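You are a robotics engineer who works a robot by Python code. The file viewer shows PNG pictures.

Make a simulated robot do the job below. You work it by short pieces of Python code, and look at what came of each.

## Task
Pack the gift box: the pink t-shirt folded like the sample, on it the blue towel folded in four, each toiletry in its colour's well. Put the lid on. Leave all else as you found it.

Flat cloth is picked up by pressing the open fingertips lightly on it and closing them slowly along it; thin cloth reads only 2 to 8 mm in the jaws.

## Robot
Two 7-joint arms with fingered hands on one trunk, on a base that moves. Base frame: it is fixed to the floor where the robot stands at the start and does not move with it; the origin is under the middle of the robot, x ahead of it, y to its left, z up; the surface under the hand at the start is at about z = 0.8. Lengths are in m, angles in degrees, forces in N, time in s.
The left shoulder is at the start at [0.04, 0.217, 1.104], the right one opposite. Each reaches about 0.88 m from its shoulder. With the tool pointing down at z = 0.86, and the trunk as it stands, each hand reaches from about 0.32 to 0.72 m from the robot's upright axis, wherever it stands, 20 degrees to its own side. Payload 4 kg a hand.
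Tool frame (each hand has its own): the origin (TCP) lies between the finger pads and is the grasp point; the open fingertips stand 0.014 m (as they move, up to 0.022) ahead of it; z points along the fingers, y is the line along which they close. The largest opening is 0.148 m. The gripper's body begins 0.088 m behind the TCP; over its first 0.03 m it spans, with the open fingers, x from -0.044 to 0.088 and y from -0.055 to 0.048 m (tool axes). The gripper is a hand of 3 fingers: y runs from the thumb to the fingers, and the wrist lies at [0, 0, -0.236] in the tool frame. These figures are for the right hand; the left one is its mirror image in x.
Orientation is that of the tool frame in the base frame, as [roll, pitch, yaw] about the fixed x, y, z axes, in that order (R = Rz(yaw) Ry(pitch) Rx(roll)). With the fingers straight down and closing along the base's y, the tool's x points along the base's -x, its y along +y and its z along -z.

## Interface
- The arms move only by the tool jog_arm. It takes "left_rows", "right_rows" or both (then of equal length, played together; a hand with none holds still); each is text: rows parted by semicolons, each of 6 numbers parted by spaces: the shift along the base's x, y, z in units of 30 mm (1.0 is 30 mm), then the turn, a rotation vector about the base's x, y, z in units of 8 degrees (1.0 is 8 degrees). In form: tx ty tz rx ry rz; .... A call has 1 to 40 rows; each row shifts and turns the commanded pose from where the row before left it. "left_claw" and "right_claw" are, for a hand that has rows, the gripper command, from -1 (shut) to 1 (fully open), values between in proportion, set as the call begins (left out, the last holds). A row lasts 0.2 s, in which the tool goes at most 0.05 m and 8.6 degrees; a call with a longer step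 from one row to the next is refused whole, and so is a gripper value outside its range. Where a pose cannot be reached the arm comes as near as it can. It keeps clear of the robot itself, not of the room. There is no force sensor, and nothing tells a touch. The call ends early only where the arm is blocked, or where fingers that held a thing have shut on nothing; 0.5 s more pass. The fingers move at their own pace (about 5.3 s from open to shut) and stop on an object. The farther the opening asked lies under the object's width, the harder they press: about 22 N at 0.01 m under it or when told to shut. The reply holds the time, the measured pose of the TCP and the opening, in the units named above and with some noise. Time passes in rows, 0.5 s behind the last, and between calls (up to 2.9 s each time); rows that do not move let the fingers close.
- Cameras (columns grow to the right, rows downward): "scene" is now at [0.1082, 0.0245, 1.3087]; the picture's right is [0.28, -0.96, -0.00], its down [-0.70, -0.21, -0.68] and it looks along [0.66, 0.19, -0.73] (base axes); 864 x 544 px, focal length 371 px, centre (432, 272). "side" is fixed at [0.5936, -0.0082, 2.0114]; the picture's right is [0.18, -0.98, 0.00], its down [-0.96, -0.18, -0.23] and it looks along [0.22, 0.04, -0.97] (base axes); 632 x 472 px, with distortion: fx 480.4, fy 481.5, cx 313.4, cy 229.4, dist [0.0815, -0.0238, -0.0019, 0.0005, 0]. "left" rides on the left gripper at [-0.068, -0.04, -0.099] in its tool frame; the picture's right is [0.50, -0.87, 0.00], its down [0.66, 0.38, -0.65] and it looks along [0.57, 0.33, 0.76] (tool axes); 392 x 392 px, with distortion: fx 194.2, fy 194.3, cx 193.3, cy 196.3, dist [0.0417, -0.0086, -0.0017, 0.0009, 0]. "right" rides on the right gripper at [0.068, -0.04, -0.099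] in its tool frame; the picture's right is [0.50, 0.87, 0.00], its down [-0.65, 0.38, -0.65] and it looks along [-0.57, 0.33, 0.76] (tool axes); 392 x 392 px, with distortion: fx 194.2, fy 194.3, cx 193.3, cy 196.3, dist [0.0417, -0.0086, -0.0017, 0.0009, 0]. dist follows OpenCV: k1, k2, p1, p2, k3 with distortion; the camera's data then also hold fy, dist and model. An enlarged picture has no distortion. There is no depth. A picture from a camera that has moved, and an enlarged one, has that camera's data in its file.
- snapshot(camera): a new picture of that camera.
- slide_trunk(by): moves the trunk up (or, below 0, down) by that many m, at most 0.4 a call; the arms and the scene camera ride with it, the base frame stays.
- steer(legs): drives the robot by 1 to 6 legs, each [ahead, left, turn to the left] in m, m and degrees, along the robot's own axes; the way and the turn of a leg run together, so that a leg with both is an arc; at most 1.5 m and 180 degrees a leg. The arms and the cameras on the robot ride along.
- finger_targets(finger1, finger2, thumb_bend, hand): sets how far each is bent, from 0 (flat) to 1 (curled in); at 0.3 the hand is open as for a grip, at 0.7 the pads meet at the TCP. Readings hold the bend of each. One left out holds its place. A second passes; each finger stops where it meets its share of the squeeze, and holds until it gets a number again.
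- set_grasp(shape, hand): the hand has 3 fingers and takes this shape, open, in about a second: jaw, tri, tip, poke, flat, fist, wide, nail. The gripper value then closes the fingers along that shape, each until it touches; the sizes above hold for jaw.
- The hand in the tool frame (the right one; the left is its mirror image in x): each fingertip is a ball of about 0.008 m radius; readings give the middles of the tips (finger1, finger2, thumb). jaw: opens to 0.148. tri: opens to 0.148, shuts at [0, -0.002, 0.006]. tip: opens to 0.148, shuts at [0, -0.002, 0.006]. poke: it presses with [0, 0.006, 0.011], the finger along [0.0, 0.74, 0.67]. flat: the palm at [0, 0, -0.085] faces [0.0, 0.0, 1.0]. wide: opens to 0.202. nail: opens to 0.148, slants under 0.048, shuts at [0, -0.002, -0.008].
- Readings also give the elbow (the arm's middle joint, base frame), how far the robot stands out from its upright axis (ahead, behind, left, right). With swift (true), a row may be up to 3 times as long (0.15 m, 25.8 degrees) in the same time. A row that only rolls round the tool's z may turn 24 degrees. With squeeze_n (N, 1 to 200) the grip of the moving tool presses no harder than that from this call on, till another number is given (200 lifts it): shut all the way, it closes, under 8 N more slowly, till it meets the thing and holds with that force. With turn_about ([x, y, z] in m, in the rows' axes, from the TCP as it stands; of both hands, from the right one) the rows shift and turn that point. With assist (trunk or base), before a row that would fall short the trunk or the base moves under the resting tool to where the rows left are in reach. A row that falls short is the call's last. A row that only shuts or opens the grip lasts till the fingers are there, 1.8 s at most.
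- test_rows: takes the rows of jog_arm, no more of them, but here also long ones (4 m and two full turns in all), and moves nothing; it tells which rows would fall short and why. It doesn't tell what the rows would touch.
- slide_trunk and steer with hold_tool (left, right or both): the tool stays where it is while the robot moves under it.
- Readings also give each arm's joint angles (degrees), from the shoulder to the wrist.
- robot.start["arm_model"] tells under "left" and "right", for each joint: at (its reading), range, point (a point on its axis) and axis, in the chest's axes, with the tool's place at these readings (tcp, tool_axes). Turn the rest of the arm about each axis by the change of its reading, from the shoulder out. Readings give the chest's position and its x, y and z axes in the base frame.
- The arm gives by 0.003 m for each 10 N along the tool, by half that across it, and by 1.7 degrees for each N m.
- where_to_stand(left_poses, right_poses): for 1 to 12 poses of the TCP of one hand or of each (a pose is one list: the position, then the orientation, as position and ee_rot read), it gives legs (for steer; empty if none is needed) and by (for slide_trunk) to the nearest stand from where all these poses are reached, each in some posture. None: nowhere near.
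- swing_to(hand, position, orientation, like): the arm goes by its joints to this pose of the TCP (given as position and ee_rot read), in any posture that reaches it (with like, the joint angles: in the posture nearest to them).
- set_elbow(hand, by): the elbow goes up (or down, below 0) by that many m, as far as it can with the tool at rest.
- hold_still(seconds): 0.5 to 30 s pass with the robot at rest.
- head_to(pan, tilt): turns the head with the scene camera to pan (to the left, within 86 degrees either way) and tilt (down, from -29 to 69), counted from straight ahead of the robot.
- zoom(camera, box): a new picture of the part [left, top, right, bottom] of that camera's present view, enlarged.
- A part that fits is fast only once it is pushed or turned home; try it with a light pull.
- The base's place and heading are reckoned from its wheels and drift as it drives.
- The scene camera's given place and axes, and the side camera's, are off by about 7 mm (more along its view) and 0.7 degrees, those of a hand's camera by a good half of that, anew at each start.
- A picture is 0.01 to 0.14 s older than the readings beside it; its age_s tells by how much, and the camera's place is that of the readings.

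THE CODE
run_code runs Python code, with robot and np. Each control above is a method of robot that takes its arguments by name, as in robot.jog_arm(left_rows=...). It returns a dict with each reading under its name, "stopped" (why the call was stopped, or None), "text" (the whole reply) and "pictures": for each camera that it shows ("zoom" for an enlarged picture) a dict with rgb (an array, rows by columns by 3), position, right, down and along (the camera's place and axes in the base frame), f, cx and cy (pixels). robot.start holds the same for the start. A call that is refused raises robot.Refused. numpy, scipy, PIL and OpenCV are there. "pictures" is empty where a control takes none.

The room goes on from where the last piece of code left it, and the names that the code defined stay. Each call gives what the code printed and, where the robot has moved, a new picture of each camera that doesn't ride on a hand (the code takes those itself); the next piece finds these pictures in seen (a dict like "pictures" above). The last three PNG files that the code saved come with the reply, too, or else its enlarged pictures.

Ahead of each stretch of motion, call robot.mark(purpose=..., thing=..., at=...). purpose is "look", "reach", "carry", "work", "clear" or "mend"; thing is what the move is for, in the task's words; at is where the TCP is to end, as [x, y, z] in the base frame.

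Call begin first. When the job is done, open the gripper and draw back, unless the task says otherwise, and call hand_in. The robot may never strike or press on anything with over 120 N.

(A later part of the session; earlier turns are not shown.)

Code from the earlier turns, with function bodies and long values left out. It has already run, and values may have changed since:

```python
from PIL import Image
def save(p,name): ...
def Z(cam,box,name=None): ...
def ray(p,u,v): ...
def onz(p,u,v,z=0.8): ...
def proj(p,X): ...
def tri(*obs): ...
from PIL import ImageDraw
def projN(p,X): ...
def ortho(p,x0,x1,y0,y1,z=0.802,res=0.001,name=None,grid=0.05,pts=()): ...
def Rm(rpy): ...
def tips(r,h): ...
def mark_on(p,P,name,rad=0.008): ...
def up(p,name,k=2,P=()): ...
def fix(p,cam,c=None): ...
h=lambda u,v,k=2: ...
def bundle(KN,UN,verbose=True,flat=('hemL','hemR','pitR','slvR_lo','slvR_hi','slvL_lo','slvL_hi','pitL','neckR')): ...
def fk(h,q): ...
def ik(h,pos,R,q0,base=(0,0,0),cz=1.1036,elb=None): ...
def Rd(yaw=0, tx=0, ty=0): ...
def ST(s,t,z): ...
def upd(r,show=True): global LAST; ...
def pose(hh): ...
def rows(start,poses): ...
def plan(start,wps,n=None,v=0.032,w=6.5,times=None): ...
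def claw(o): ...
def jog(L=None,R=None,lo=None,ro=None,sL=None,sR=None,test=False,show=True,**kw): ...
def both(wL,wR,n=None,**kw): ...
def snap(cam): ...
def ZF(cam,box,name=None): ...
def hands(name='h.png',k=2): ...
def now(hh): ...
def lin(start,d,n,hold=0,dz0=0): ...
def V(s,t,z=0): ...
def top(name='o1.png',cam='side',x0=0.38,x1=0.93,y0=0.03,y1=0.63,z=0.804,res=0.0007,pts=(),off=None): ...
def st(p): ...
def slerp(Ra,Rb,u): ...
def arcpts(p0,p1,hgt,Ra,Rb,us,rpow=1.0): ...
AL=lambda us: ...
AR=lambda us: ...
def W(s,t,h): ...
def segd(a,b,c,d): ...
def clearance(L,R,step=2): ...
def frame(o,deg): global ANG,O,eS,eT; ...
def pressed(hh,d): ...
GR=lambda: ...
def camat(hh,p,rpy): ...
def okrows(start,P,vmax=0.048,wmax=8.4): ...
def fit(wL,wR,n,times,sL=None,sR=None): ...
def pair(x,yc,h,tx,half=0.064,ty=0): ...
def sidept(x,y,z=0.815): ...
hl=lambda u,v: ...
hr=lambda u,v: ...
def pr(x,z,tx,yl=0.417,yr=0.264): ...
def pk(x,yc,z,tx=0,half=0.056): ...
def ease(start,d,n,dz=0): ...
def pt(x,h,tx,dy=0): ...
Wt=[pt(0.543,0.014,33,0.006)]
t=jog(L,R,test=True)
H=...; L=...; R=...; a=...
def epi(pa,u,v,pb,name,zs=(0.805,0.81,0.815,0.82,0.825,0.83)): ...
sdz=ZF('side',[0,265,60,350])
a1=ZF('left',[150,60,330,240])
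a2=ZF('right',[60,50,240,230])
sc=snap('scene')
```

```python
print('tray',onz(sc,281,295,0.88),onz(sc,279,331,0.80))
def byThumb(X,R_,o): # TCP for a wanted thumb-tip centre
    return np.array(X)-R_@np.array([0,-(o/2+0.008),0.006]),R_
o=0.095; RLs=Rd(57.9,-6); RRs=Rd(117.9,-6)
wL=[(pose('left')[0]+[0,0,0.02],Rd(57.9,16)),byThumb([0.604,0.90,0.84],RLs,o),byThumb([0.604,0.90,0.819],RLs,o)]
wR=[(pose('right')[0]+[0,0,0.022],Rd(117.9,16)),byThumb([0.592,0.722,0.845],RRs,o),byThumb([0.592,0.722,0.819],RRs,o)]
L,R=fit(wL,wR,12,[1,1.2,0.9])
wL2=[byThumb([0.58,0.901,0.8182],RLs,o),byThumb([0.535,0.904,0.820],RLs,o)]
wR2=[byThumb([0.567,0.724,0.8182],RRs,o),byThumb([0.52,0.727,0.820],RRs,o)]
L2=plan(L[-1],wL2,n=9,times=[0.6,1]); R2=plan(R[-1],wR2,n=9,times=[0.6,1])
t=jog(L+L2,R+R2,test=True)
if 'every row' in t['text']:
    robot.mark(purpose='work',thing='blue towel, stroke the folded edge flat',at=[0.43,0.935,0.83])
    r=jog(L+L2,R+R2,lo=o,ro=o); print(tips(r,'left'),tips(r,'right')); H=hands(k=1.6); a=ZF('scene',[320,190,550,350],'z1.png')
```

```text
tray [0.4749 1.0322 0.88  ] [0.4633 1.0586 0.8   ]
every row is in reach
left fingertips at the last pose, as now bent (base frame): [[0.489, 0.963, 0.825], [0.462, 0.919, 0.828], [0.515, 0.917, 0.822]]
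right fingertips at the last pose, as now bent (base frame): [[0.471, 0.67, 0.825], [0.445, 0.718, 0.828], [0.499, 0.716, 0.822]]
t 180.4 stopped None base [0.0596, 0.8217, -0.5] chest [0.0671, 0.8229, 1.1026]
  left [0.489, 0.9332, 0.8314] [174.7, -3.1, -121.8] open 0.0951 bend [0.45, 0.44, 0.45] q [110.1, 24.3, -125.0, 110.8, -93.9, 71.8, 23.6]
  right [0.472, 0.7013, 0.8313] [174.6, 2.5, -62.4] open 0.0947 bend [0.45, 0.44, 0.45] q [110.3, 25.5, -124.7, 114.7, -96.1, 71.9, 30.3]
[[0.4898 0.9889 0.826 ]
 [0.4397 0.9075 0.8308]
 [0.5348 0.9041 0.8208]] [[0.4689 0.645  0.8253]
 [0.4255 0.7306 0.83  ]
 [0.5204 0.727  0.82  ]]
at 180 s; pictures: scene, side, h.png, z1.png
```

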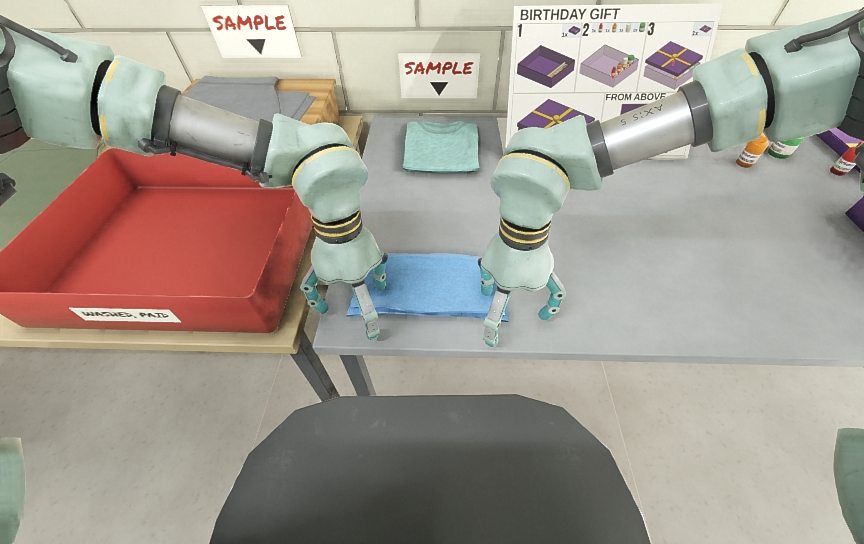

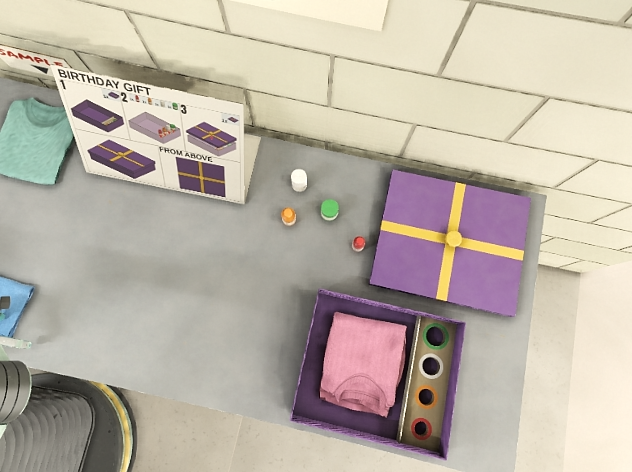

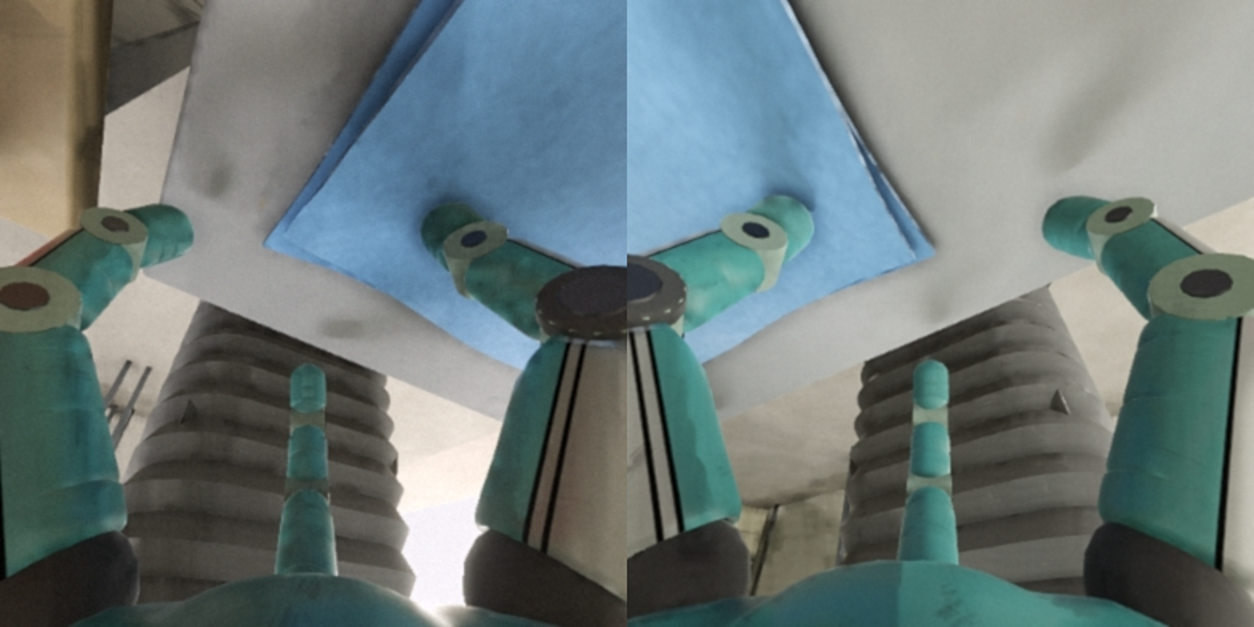

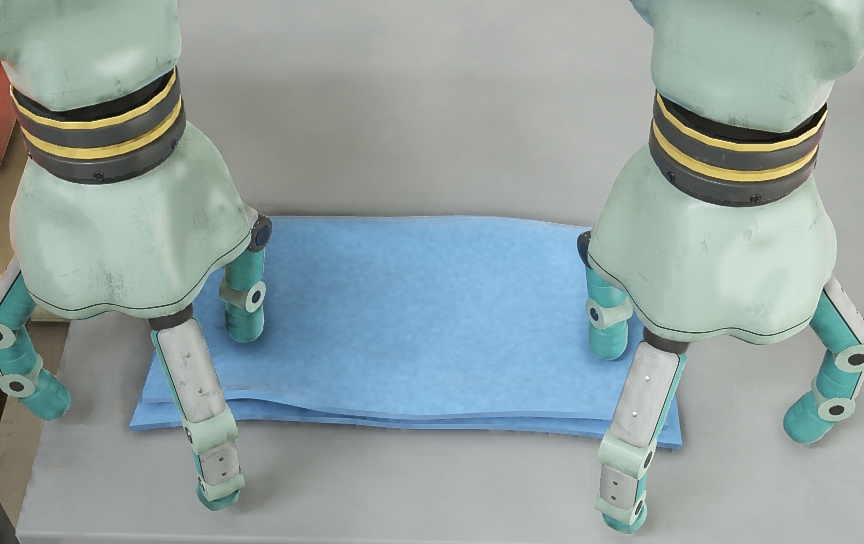

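```python
gL=np.array([0.554,0.933,0.8153])
wL=[byThumb([0.50,0.906,0.8195],RLs,o),(np.array([0.46,0.935,0.855]),Rd(57.9,-3)),(np.array([0.525,0.934,0.872]),Rd(57.9)),(gL+[0,0,0.03],Rd(57.9)),(gL,Rd(57.9))]
wR=[byThumb([0.487,0.729,0.8195],RRs,o),(np.array([0.445,0.695,0.855]),Rd(117.9,-3)),(np.array([0.48,0.62,0.885]),Rd(117.9)),(np.array([0.51,0.55,0.895]),Rd(117.9)),(np.array([0.52,0.52,0.895]),Rd(117.9))]
L,R=fit(wL,wR,19,[0.9,0.8,1,0.8,1]); t=jog(L,R,test=True)
if 'every row' in t['text']:
    r=jog(L[:6],R[:6],show=False)
    robot.mark(purpose='reach',thing='blue towel, left end',at=gL.round(3).tolist())
    r=jog(L[6:],R[6:],sL=L[5],sR=R[5],lo=0.055); print(tips(r,'left')); H=hands(k=1.6)
    top('o1.png',cam='scene',x0=0.42,x1=0.70,y0=0.62,y1=1.02,res=0.0005,z=0.809);
```

```text
every row is in reach
left fingertips at the last pose, as now bent (base frame): [[0.556, 0.989, 0.809], [0.505, 0.907, 0.809], [0.601, 0.904, 0.809]]
right fingertips at the last pose, as now bent (base frame): [[0.518, 0.465, 0.889], [0.474, 0.55, 0.889], [0.569, 0.546, 0.889]]
t 185.7 stopped None base [0.0596, 0.8217, -0.5] chest [0.0661, 0.8219, 1.1029]
  left [0.5546, 0.9322, 0.8188] [-179.8, -0.5, -121.9] open 0.0559 bend [0.56, 0.55, 0.55] q [107.7, 22.4, -125.9, 100.7, -96.1, 69.1, 19.0]
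  right [0.5198, 0.5203, 0.8945] [179.8, 0.4, -61.8] open 0.0947 bend [0.45, 0.44, 0.45] q [118.9, 51.4, -125.7, 109.4, -101.9, 86.7, -3.5]
[[0.5565 0.9666 0.8131]
 [0.5227 0.9157 0.8128]
 [0.5842 0.9133 0.8129]]
at 186 s; pictures: scene, side, h.png, o1.png
```

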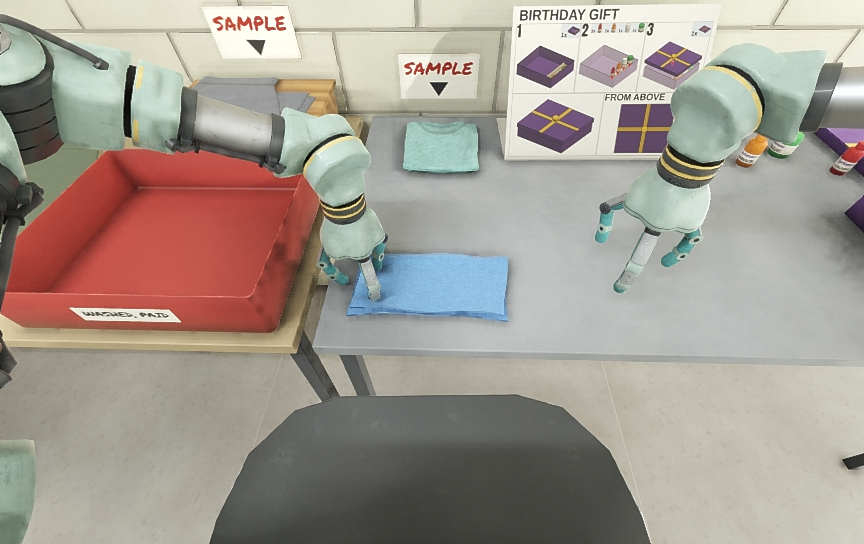

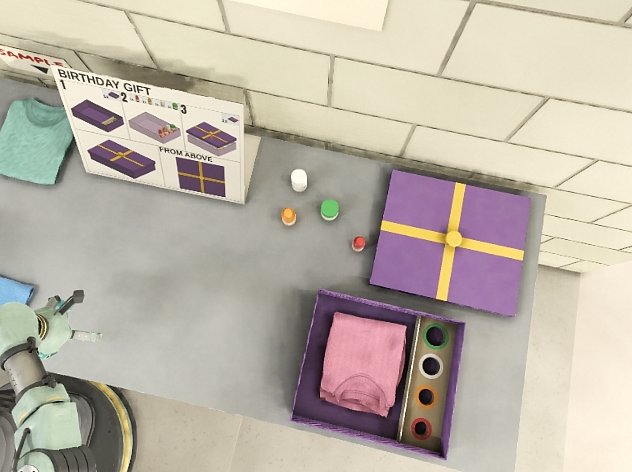

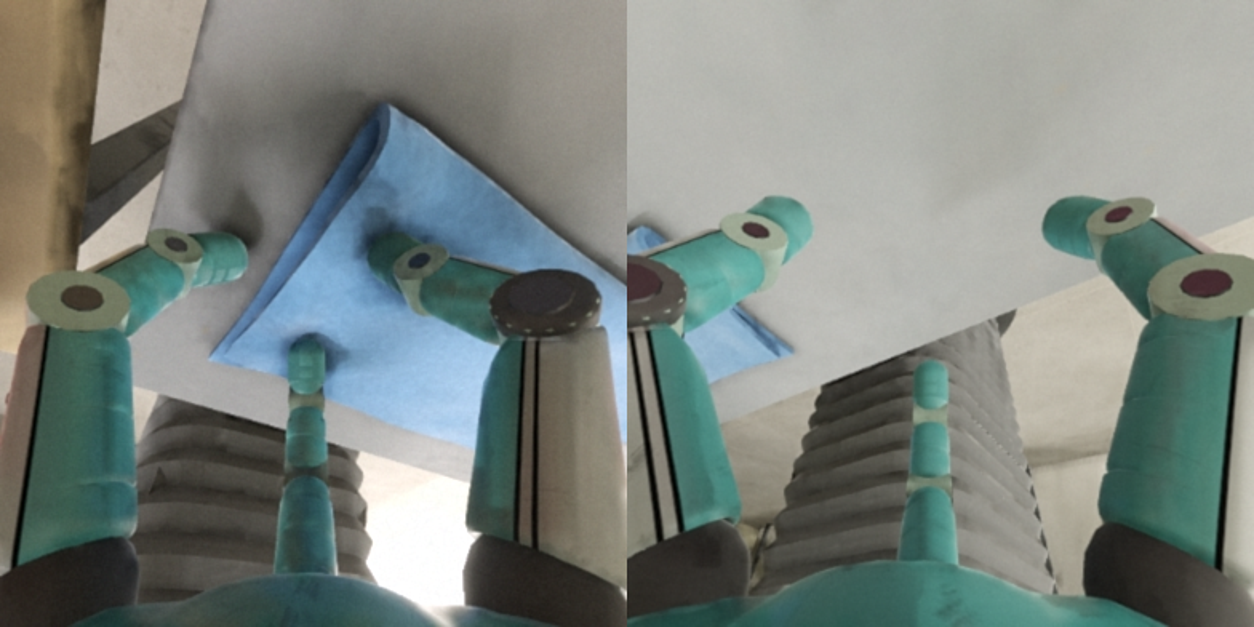

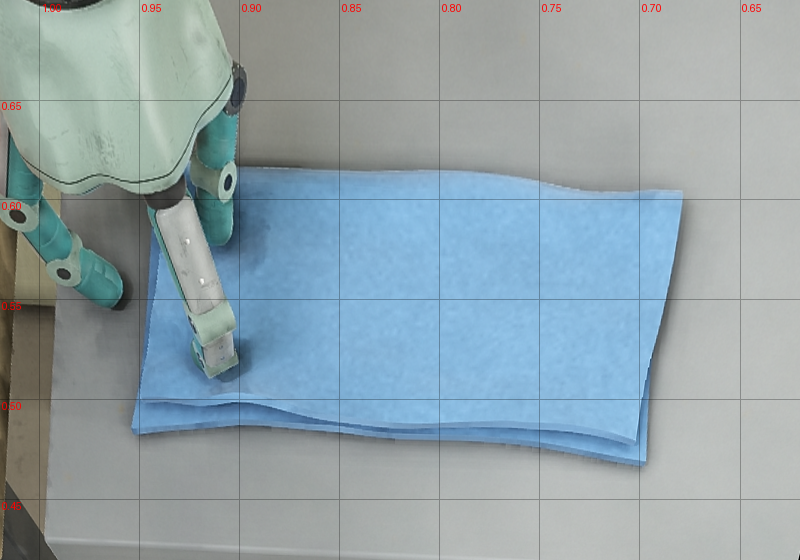

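```python
r=jog(L=lin(pose('left'),[0,-0.011,0],5,6,0.0005),lo=0); print(r['left_fingertips']); H=hands(k=1.6)
top('o1.png',cam='scene',x0=0.42,x1=0.70,y0=0.62,y1=1.02,res=0.0005,z=0.809);
```

```text
t 188.5 stopped None base [0.0596, 0.8217, -0.5] chest [0.0661, 0.8217, 1.1028]
  left [0.554, 0.9207, 0.8187] [-179.9, -0.4, -122.0] open 0.0115 bend [0.7, 0.66, 0.65] q [107.4, 20.9, -125.4, 100.0, -95.9, 69.4, 19.7]
  right [0.5198, 0.5202, 0.8944] [179.8, 0.4, -61.8] open 0.0947 bend [0.45, 0.44, 0.45] q [118.9, 51.4, -125.7, 109.4, -101.9, 86.7, -3.5]
[[-0.0053, 0.0026, 0.0067], [0.0136, 0.0064, 0.0057], [0.0007, -0.0155, 0.0046]]
at 189 s; pictures: scene, side, h.png, o1.png
```

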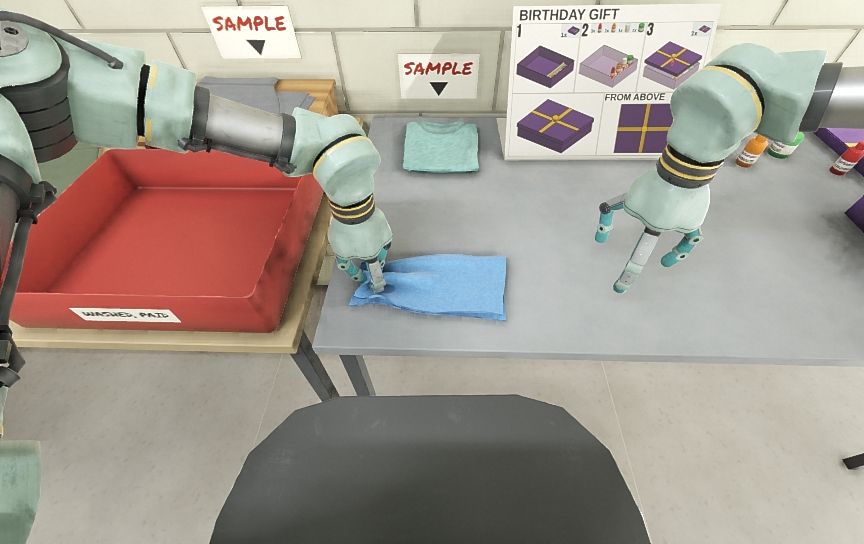

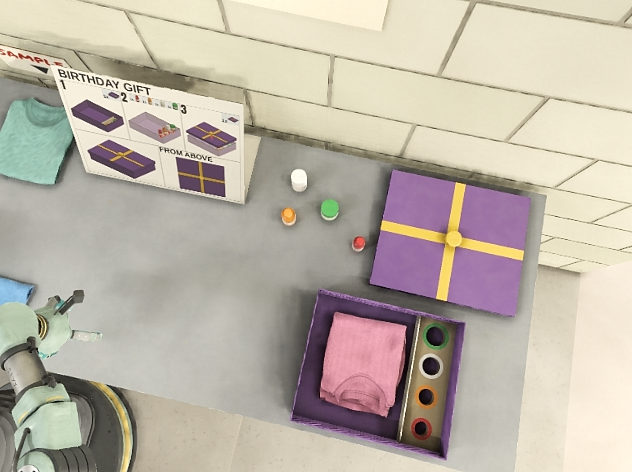

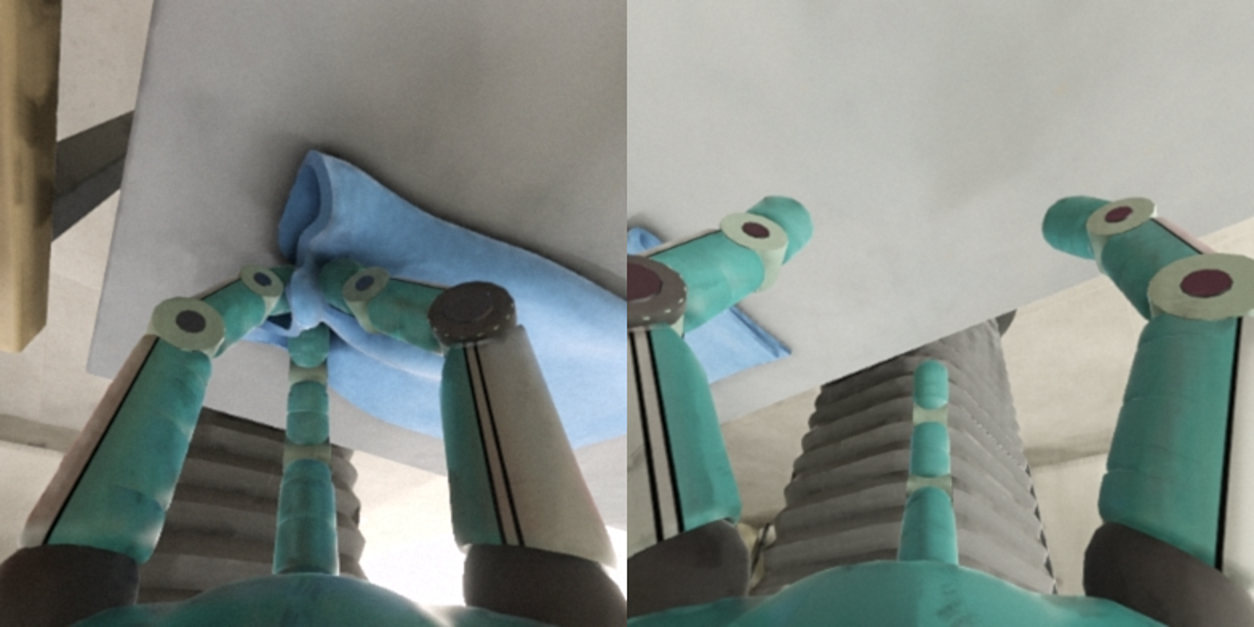

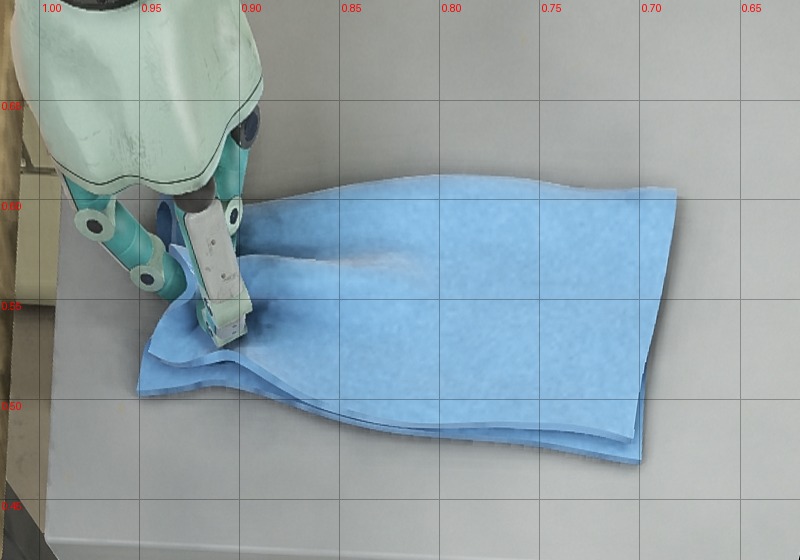

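```python
def q2(y,h,ty): return (np.array([0.554-(0.921-y)*0.063,y,0.8163+h]),Rd(57.9,0,ty))
sL=pressed('left',0.003)
wL=[q2(0.895,0.035,5),q2(0.84,0.072,16),q2(0.80,0.058,26),q2(0.765,0.028,32)]
L,_=fit(wL,None,17,[1,1.1,0.9,1],sL=sL); t=jog(L,sL=sL,test=True); clearance(L,[pose('right')]*len(L),4)
if 'every row' in t['text']:
    robot.mark(purpose='work',thing='blue towel, second fold',at=[0.543,0.745,0.836])
    r=jog(L,sL=sL); H=hands(k=1.6); a=ZF('scene',[380,210,560,350],'z1.png')
    ortho(H[0],0.42,0.70,0.62,0.92,z=0.812,res=0.0005,name='o1.png');
```

```text
every row is in reach
left fingertips at the last pose, as now bent (base frame): [[0.544, 0.774, 0.842], [0.531, 0.763, 0.836], [0.556, 0.762, 0.837]]
clear [0.28, 0.228, 0.124, 0.042, 0.006] [  98.  -21. -119.   56. -117.  122.   -2.] [ 118.   51. -126.  108. -102.   86.   -4.]
t 192.6 stopped None base [0.0596, 0.8217, -0.5] chest [0.0668, 0.8204, 1.102]
  left [0.5448, 0.7653, 0.8448] [161.5, 27.0, -126.5] open 0.0118 bend [0.71, 0.67, 0.66] q [100.8, -21.8, -123.1, 58.2, -110.0, 118.3, 0.5]
  right [0.5204, 0.5204, 0.8948] [179.8, 0.4, -61.8] open 0.0947 bend [0.45, 0.44, 0.45] q [119.1, 51.2, -125.6, 109.5, -101.9, 86.9, -3.4]
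at 193 s; pictures: scene, side, h.png, z1.png, o1.png
```

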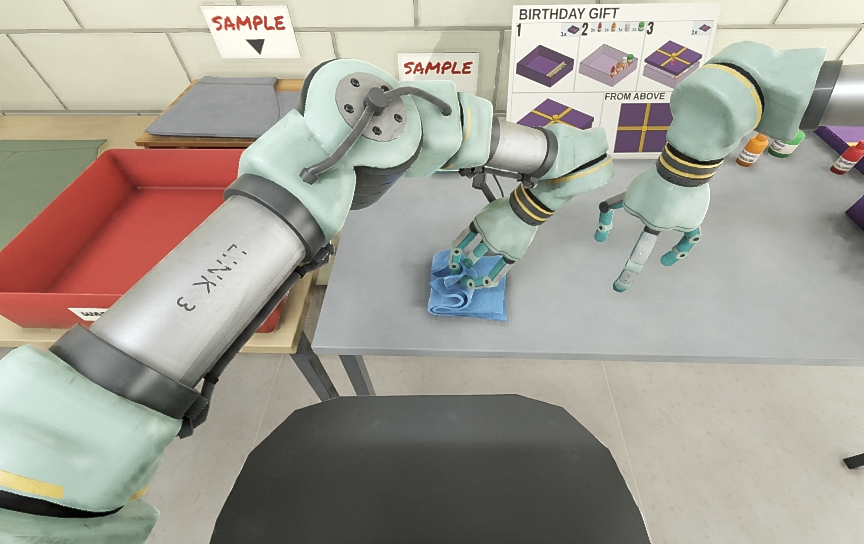

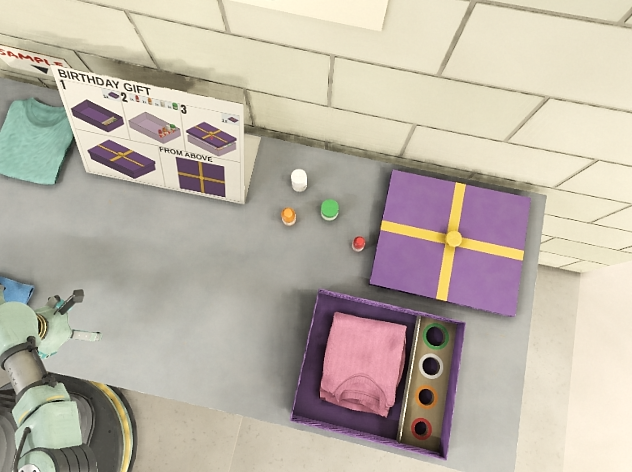

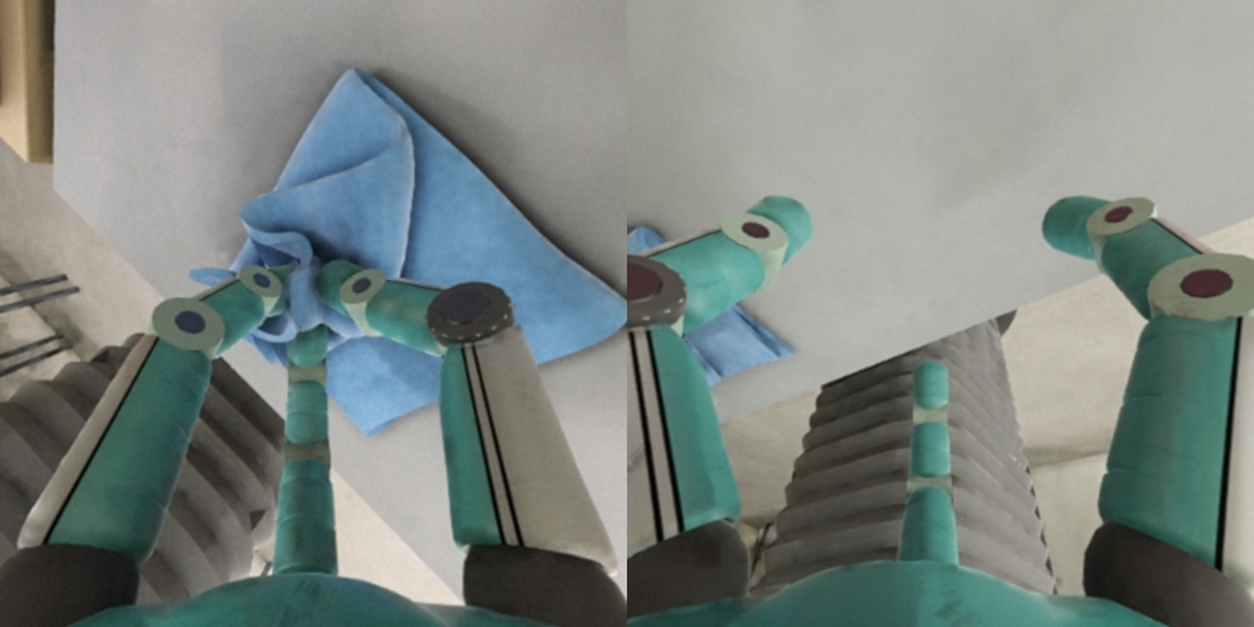

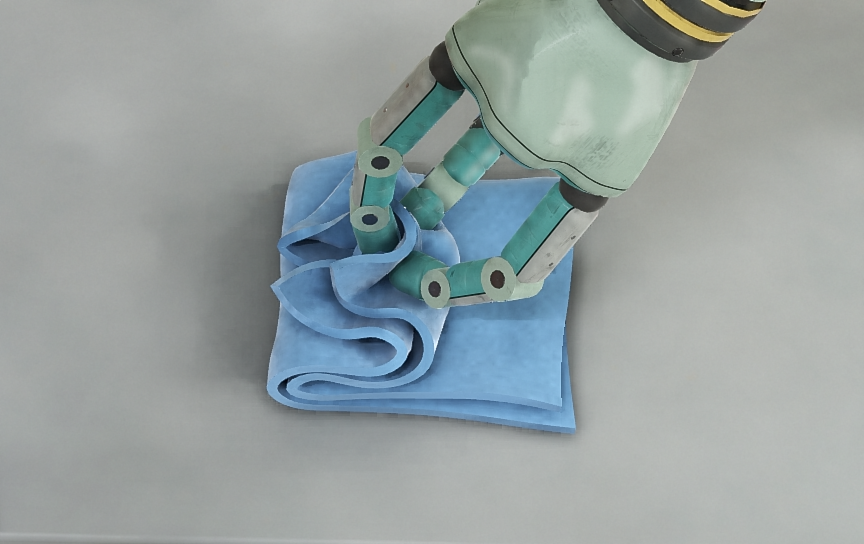

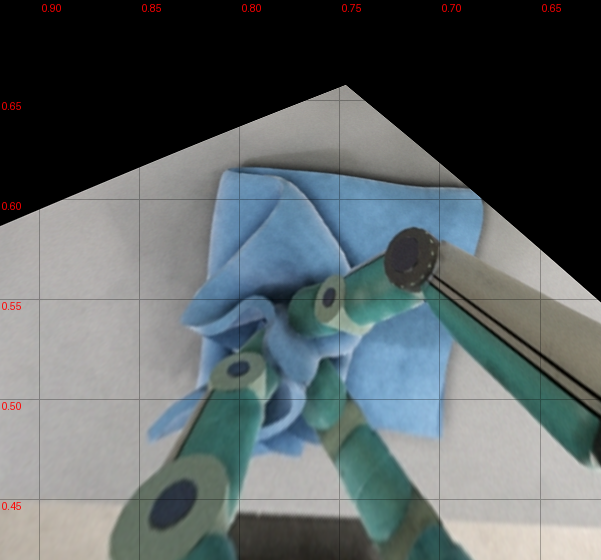

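```python
robot.mark(purpose='clear',thing='blue towel',at=[0.55,0.95,0.92])
p,R_=pose('left')
r=jog(L=plan((p,R_),[(p+[0,-0.004,0.004],R_)],n=7),lo=0.055,show=False); a=ZF('scene',[380,210,560,350],'z0.png')
p,R_=pose('left')
wL=[(p+[0,-0.012,0.035],Rd(57.9,0,26)),(np.array([0.55,0.80,0.925]),Rd(57.9,0,12)),(np.array([0.555,0.95,0.925]),Rd(57.9))]
L,_=fit(wL,None,14,[1,0.9,1.1]); t=jog(L,test=True)
if 'every row' in t['text']:
    r=jog(L); H=hands(k=1.6); a=ZF('scene',[400,225,540,335],'z1.png')
```

```text
every row is in reach
left fingertips at the last pose, as now bent (base frame): [[0.556, 0.976, 0.919], [0.533, 0.938, 0.919], [0.578, 0.936, 0.919]]
t 199.7 stopped None base [0.0596, 0.8217, -0.5] chest [0.0669, 0.8221, 1.1014]
  left [0.5558, 0.9505, 0.9246] [179.9, -0.1, -122.2] open 0.0555 bend [0.55, 0.55, 0.55] q [104.5, 31.1, -100.0, 101.1, -110.4, 102.9, 4.6]
  right [0.5205, 0.5207, 0.8948] [179.8, 0.4, -61.8] open 0.0947 bend [0.45, 0.44, 0.45] q [119.2, 51.4, -125.7, 109.4, -101.8, 86.9, -3.6]
at 200 s; pictures: scene, side, z0.png, h.png, z1.png
```

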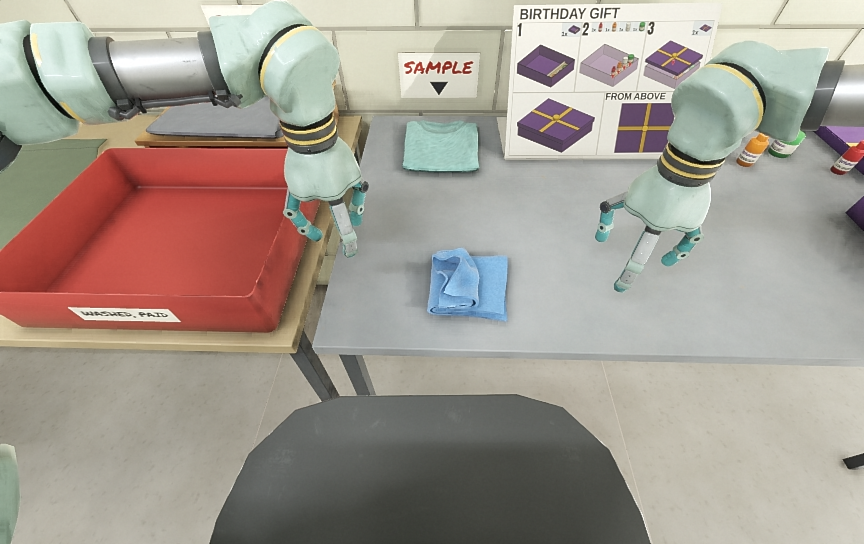

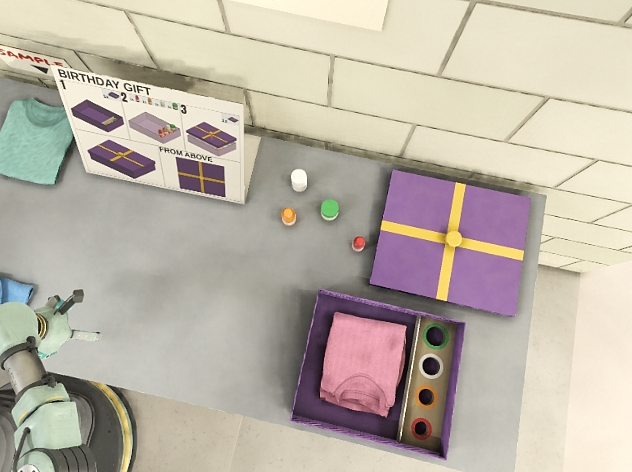

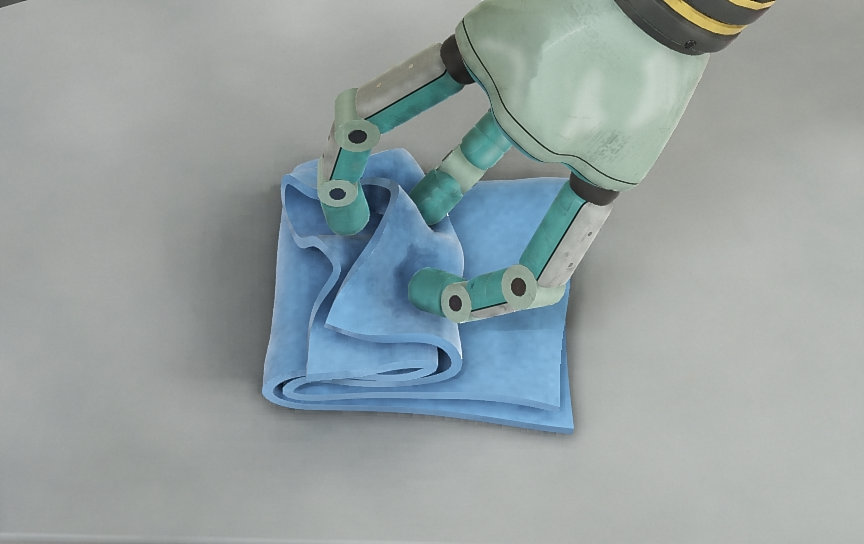

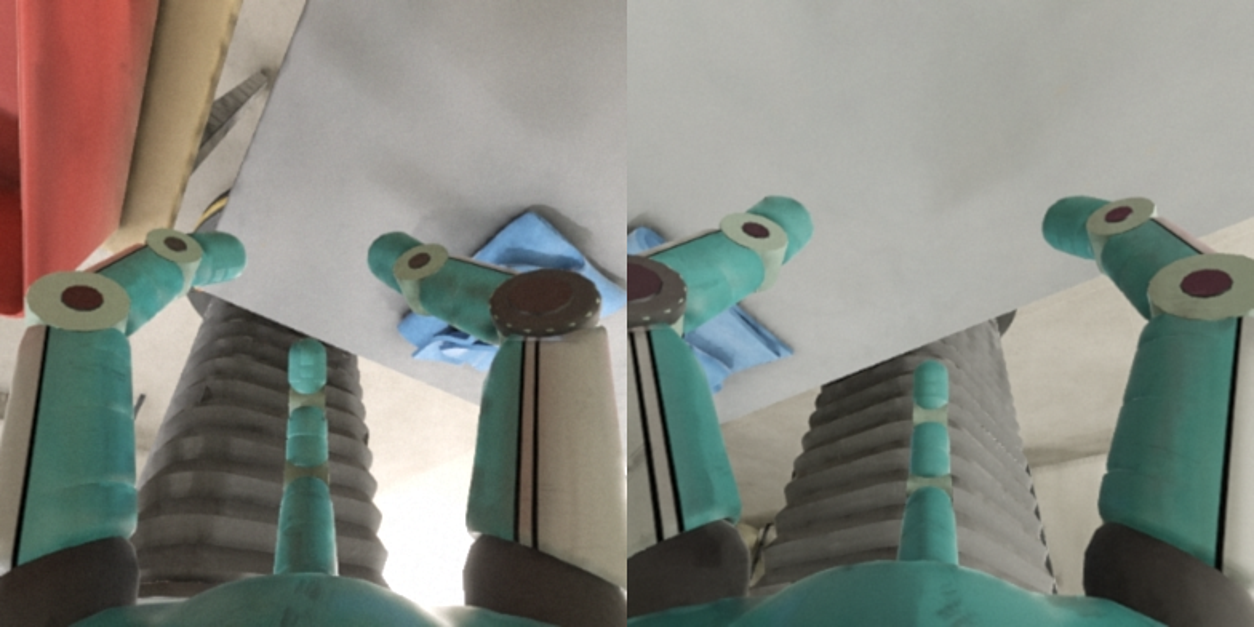

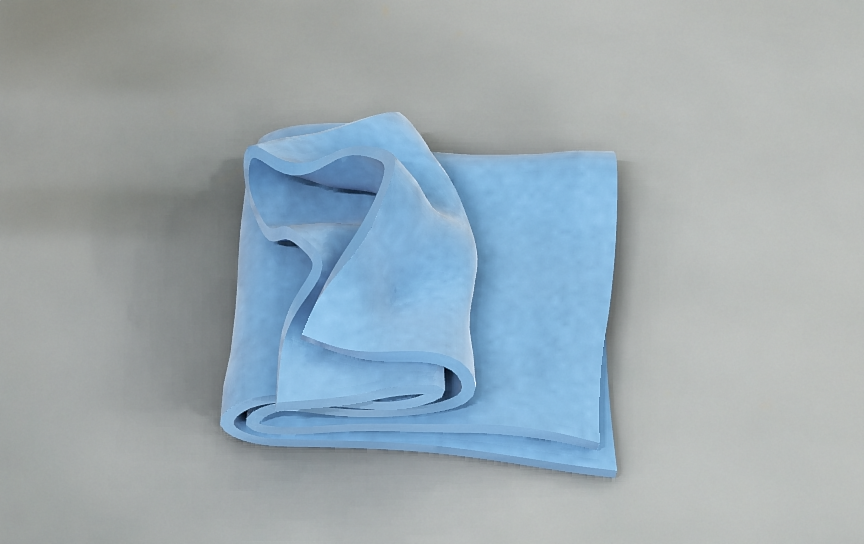

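```python
o=0.075; rr=o/2+0.008; Rs=Rd(115,0,-24)
mid=np.array([-rr*0.866/2,-rr*0.25,0.006])  # between thumb and finger2 of the right hand
def byMid(y,z): return np.array([0.546-(0.82-y)*0.063,y,z])-Rs@mid,Rs
print([ (byMid(0.845,0.836)[0]+Rs@np.array(v)) for v in ([0,-rr,0.006],[-rr*.866,rr/2,0.006],[rr*.866,rr/2,0.006])])
wR=[(np.array([0.535,0.66,0.905]),Rd(117,0,-10)),byMid(0.80,0.89),byMid(0.848,0.865),byMid(0.848,0.837)]
wL=[(np.array([0.555,1.0,0.955]),Rd(57.9)),(np.array([0.555,1.06,0.975]),Rd(57.9)),(np.array([0.555,1.08,0.98]),Rd(57.9)),(np.array([0.555,1.08,0.98]),Rd(57.9))]
L,R=fit(wL,wR,17,[1.2,1.2,0.8,0.7])
R2=plan(R[-1],[byMid(0.825,0.8335),byMid(0.811,0.8285),byMid(0.775,0.829),byMid(0.745,0.831)],n=11,times=[0.7,0.5,1,0.9]); L2=[L[-1]]*len(R2)
clearance(L+L2,R+R2,3); t=jog(L+L2,R+R2,test=True)
if 'every row' in t['text']:
    robot.mark(purpose='work',thing='blue towel, stroke the folded end flat',at=byMid(0.70,0.83)[0].round(3).tolist())
    r=jog(L+L2,R+R2,ro=o); print(tips(r,'right')); H=hands(k=1.6); a=ZF('scene',[400,225,540,335],'z1.png')
```

```text
[array([0.5868, 0.8419, 0.8374]), array([0.5083, 0.8481, 0.8346]), array([0.5416, 0.7829, 0.8637])]
clear [0.297, 0.222, 0.141, 0.069, 0.038, 0.038, 0.051, 0.081, 0.117, 0.141] [ 114.   46. -105.   99. -109.  109.  -16.] [ 108.    4. -125.   93. -105.   96.   23.]
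every row is in reach
left fingertips at the last pose, as now bent (base frame): [[0.555, 1.115, 0.974], [0.523, 1.063, 0.974], [0.584, 1.061, 0.974]]
right fingertips at the last pose, as now bent (base frame): [[0.534, 0.673, 0.863], [0.494, 0.753, 0.827], [0.589, 0.745, 0.831]]
t 206.5 stopped None base [0.0596, 0.8217, -0.5] chest [0.0672, 0.8242, 1.1014]
  left [0.5543, 1.0794, 0.9801] [179.9, -0.2, -122.3] open 0.0555 bend [0.55, 0.55, 0.55] q [114.5, 46.3, -104.6, 100.5, -108.6, 109.9, -15.3]
  right [0.5383, 0.7262, 0.8459] [169.6, -22.0, -63.1] open 0.0747 bend [0.5, 0.5, 0.5] q [109.2, 5.1, -125.0, 94.7, -105.4, 96.8, 25.2]
[[0.5345 0.6829 0.8587]
 [0.5008 0.7479 0.8296]
 [0.5794 0.7416 0.8324]]
at 207 s; pictures: scene, side, h.png, z1.png
```

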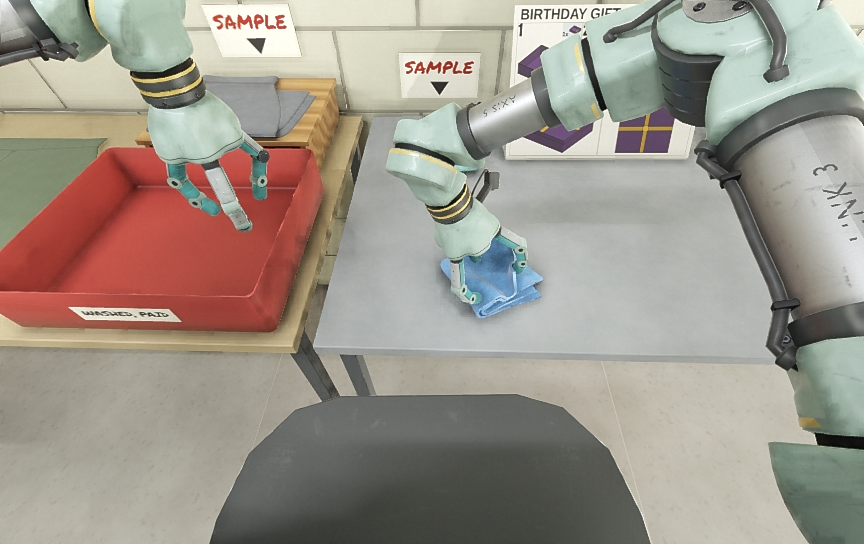

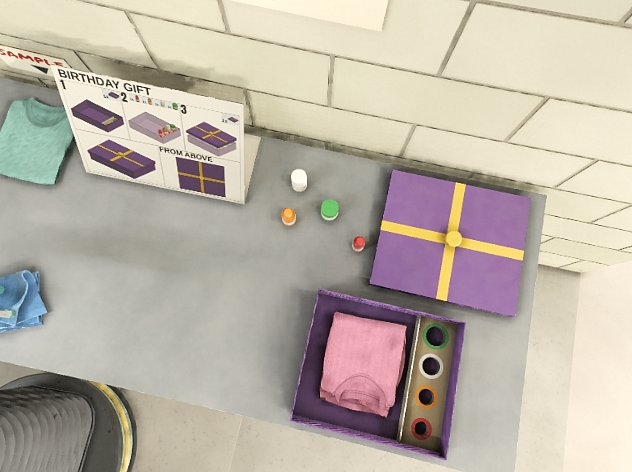

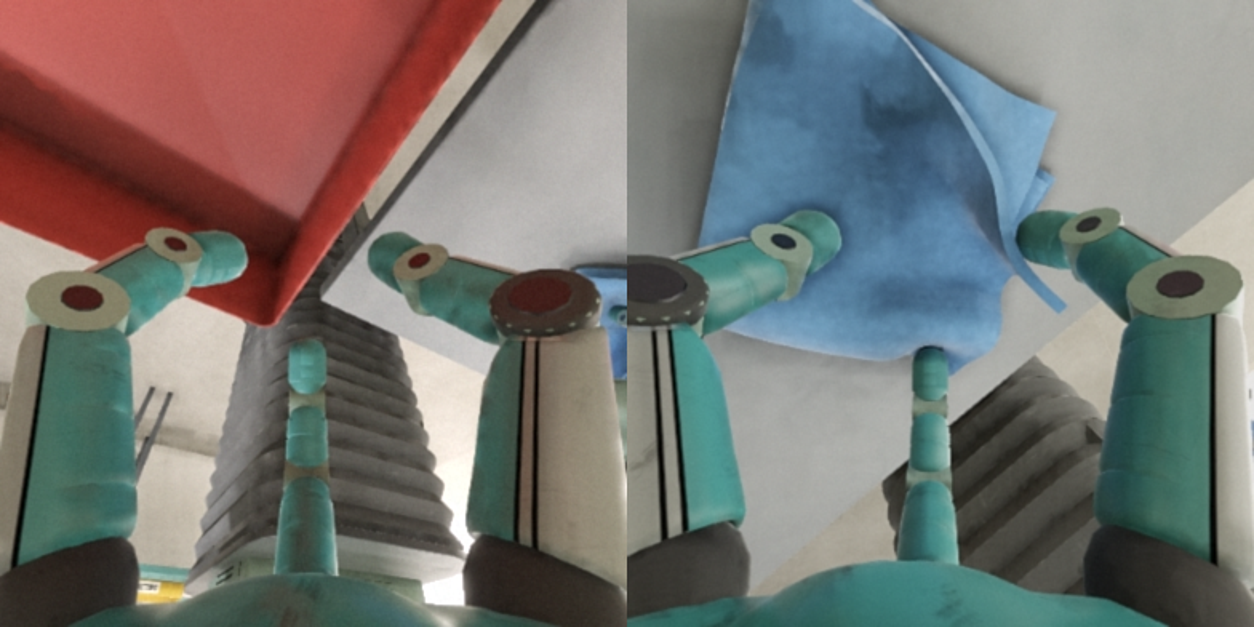

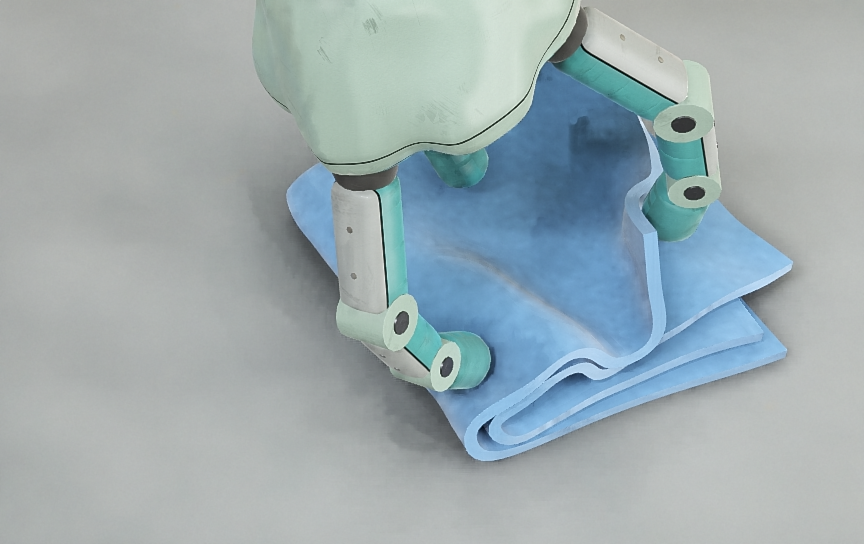

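```python
p,R_=pose('right')
wR=[(p+[0.002,-0.012,0.014],R_),(p+[0.008,-0.06,0.018],R_),(p+[0.008,-0.13,0.06],Rd(125,0,-8))]
_,R=fit(None,wR,13,[0.7,1,1]); 
robot.mark(purpose='clear',thing='blue towel',at=wR[-1][0].round(3).tolist())
r=jog(R=R); a=ZF('scene',[420,220,560,330],'z1.png'); H=hands(k=1.6)
top('o1.png',cam='scene',x0=0.42,x1=0.70,y0=0.58,y1=0.88,res=0.0004,z=0.818);
```

```text
t 209.6 stopped None base [0.0596, 0.8217, -0.5] chest [0.067, 0.8231, 1.1014]
  left [0.5544, 1.0791, 0.9805] [179.9, -0.2, -122.2] open 0.0555 bend [0.55, 0.55, 0.55] q [114.5, 46.4, -104.7, 100.4, -108.5, 109.9, -15.4]
  right [0.5465, 0.5954, 0.9057] [175.3, -6.6, -54.6] open 0.0747 bend [0.5, 0.5, 0.5] q [118.5, 34.4, -124.9, 105.3, -101.4, 89.0, -0.4]
at 210 s; pictures: scene, side, z1.png, h.png, o1.png
```

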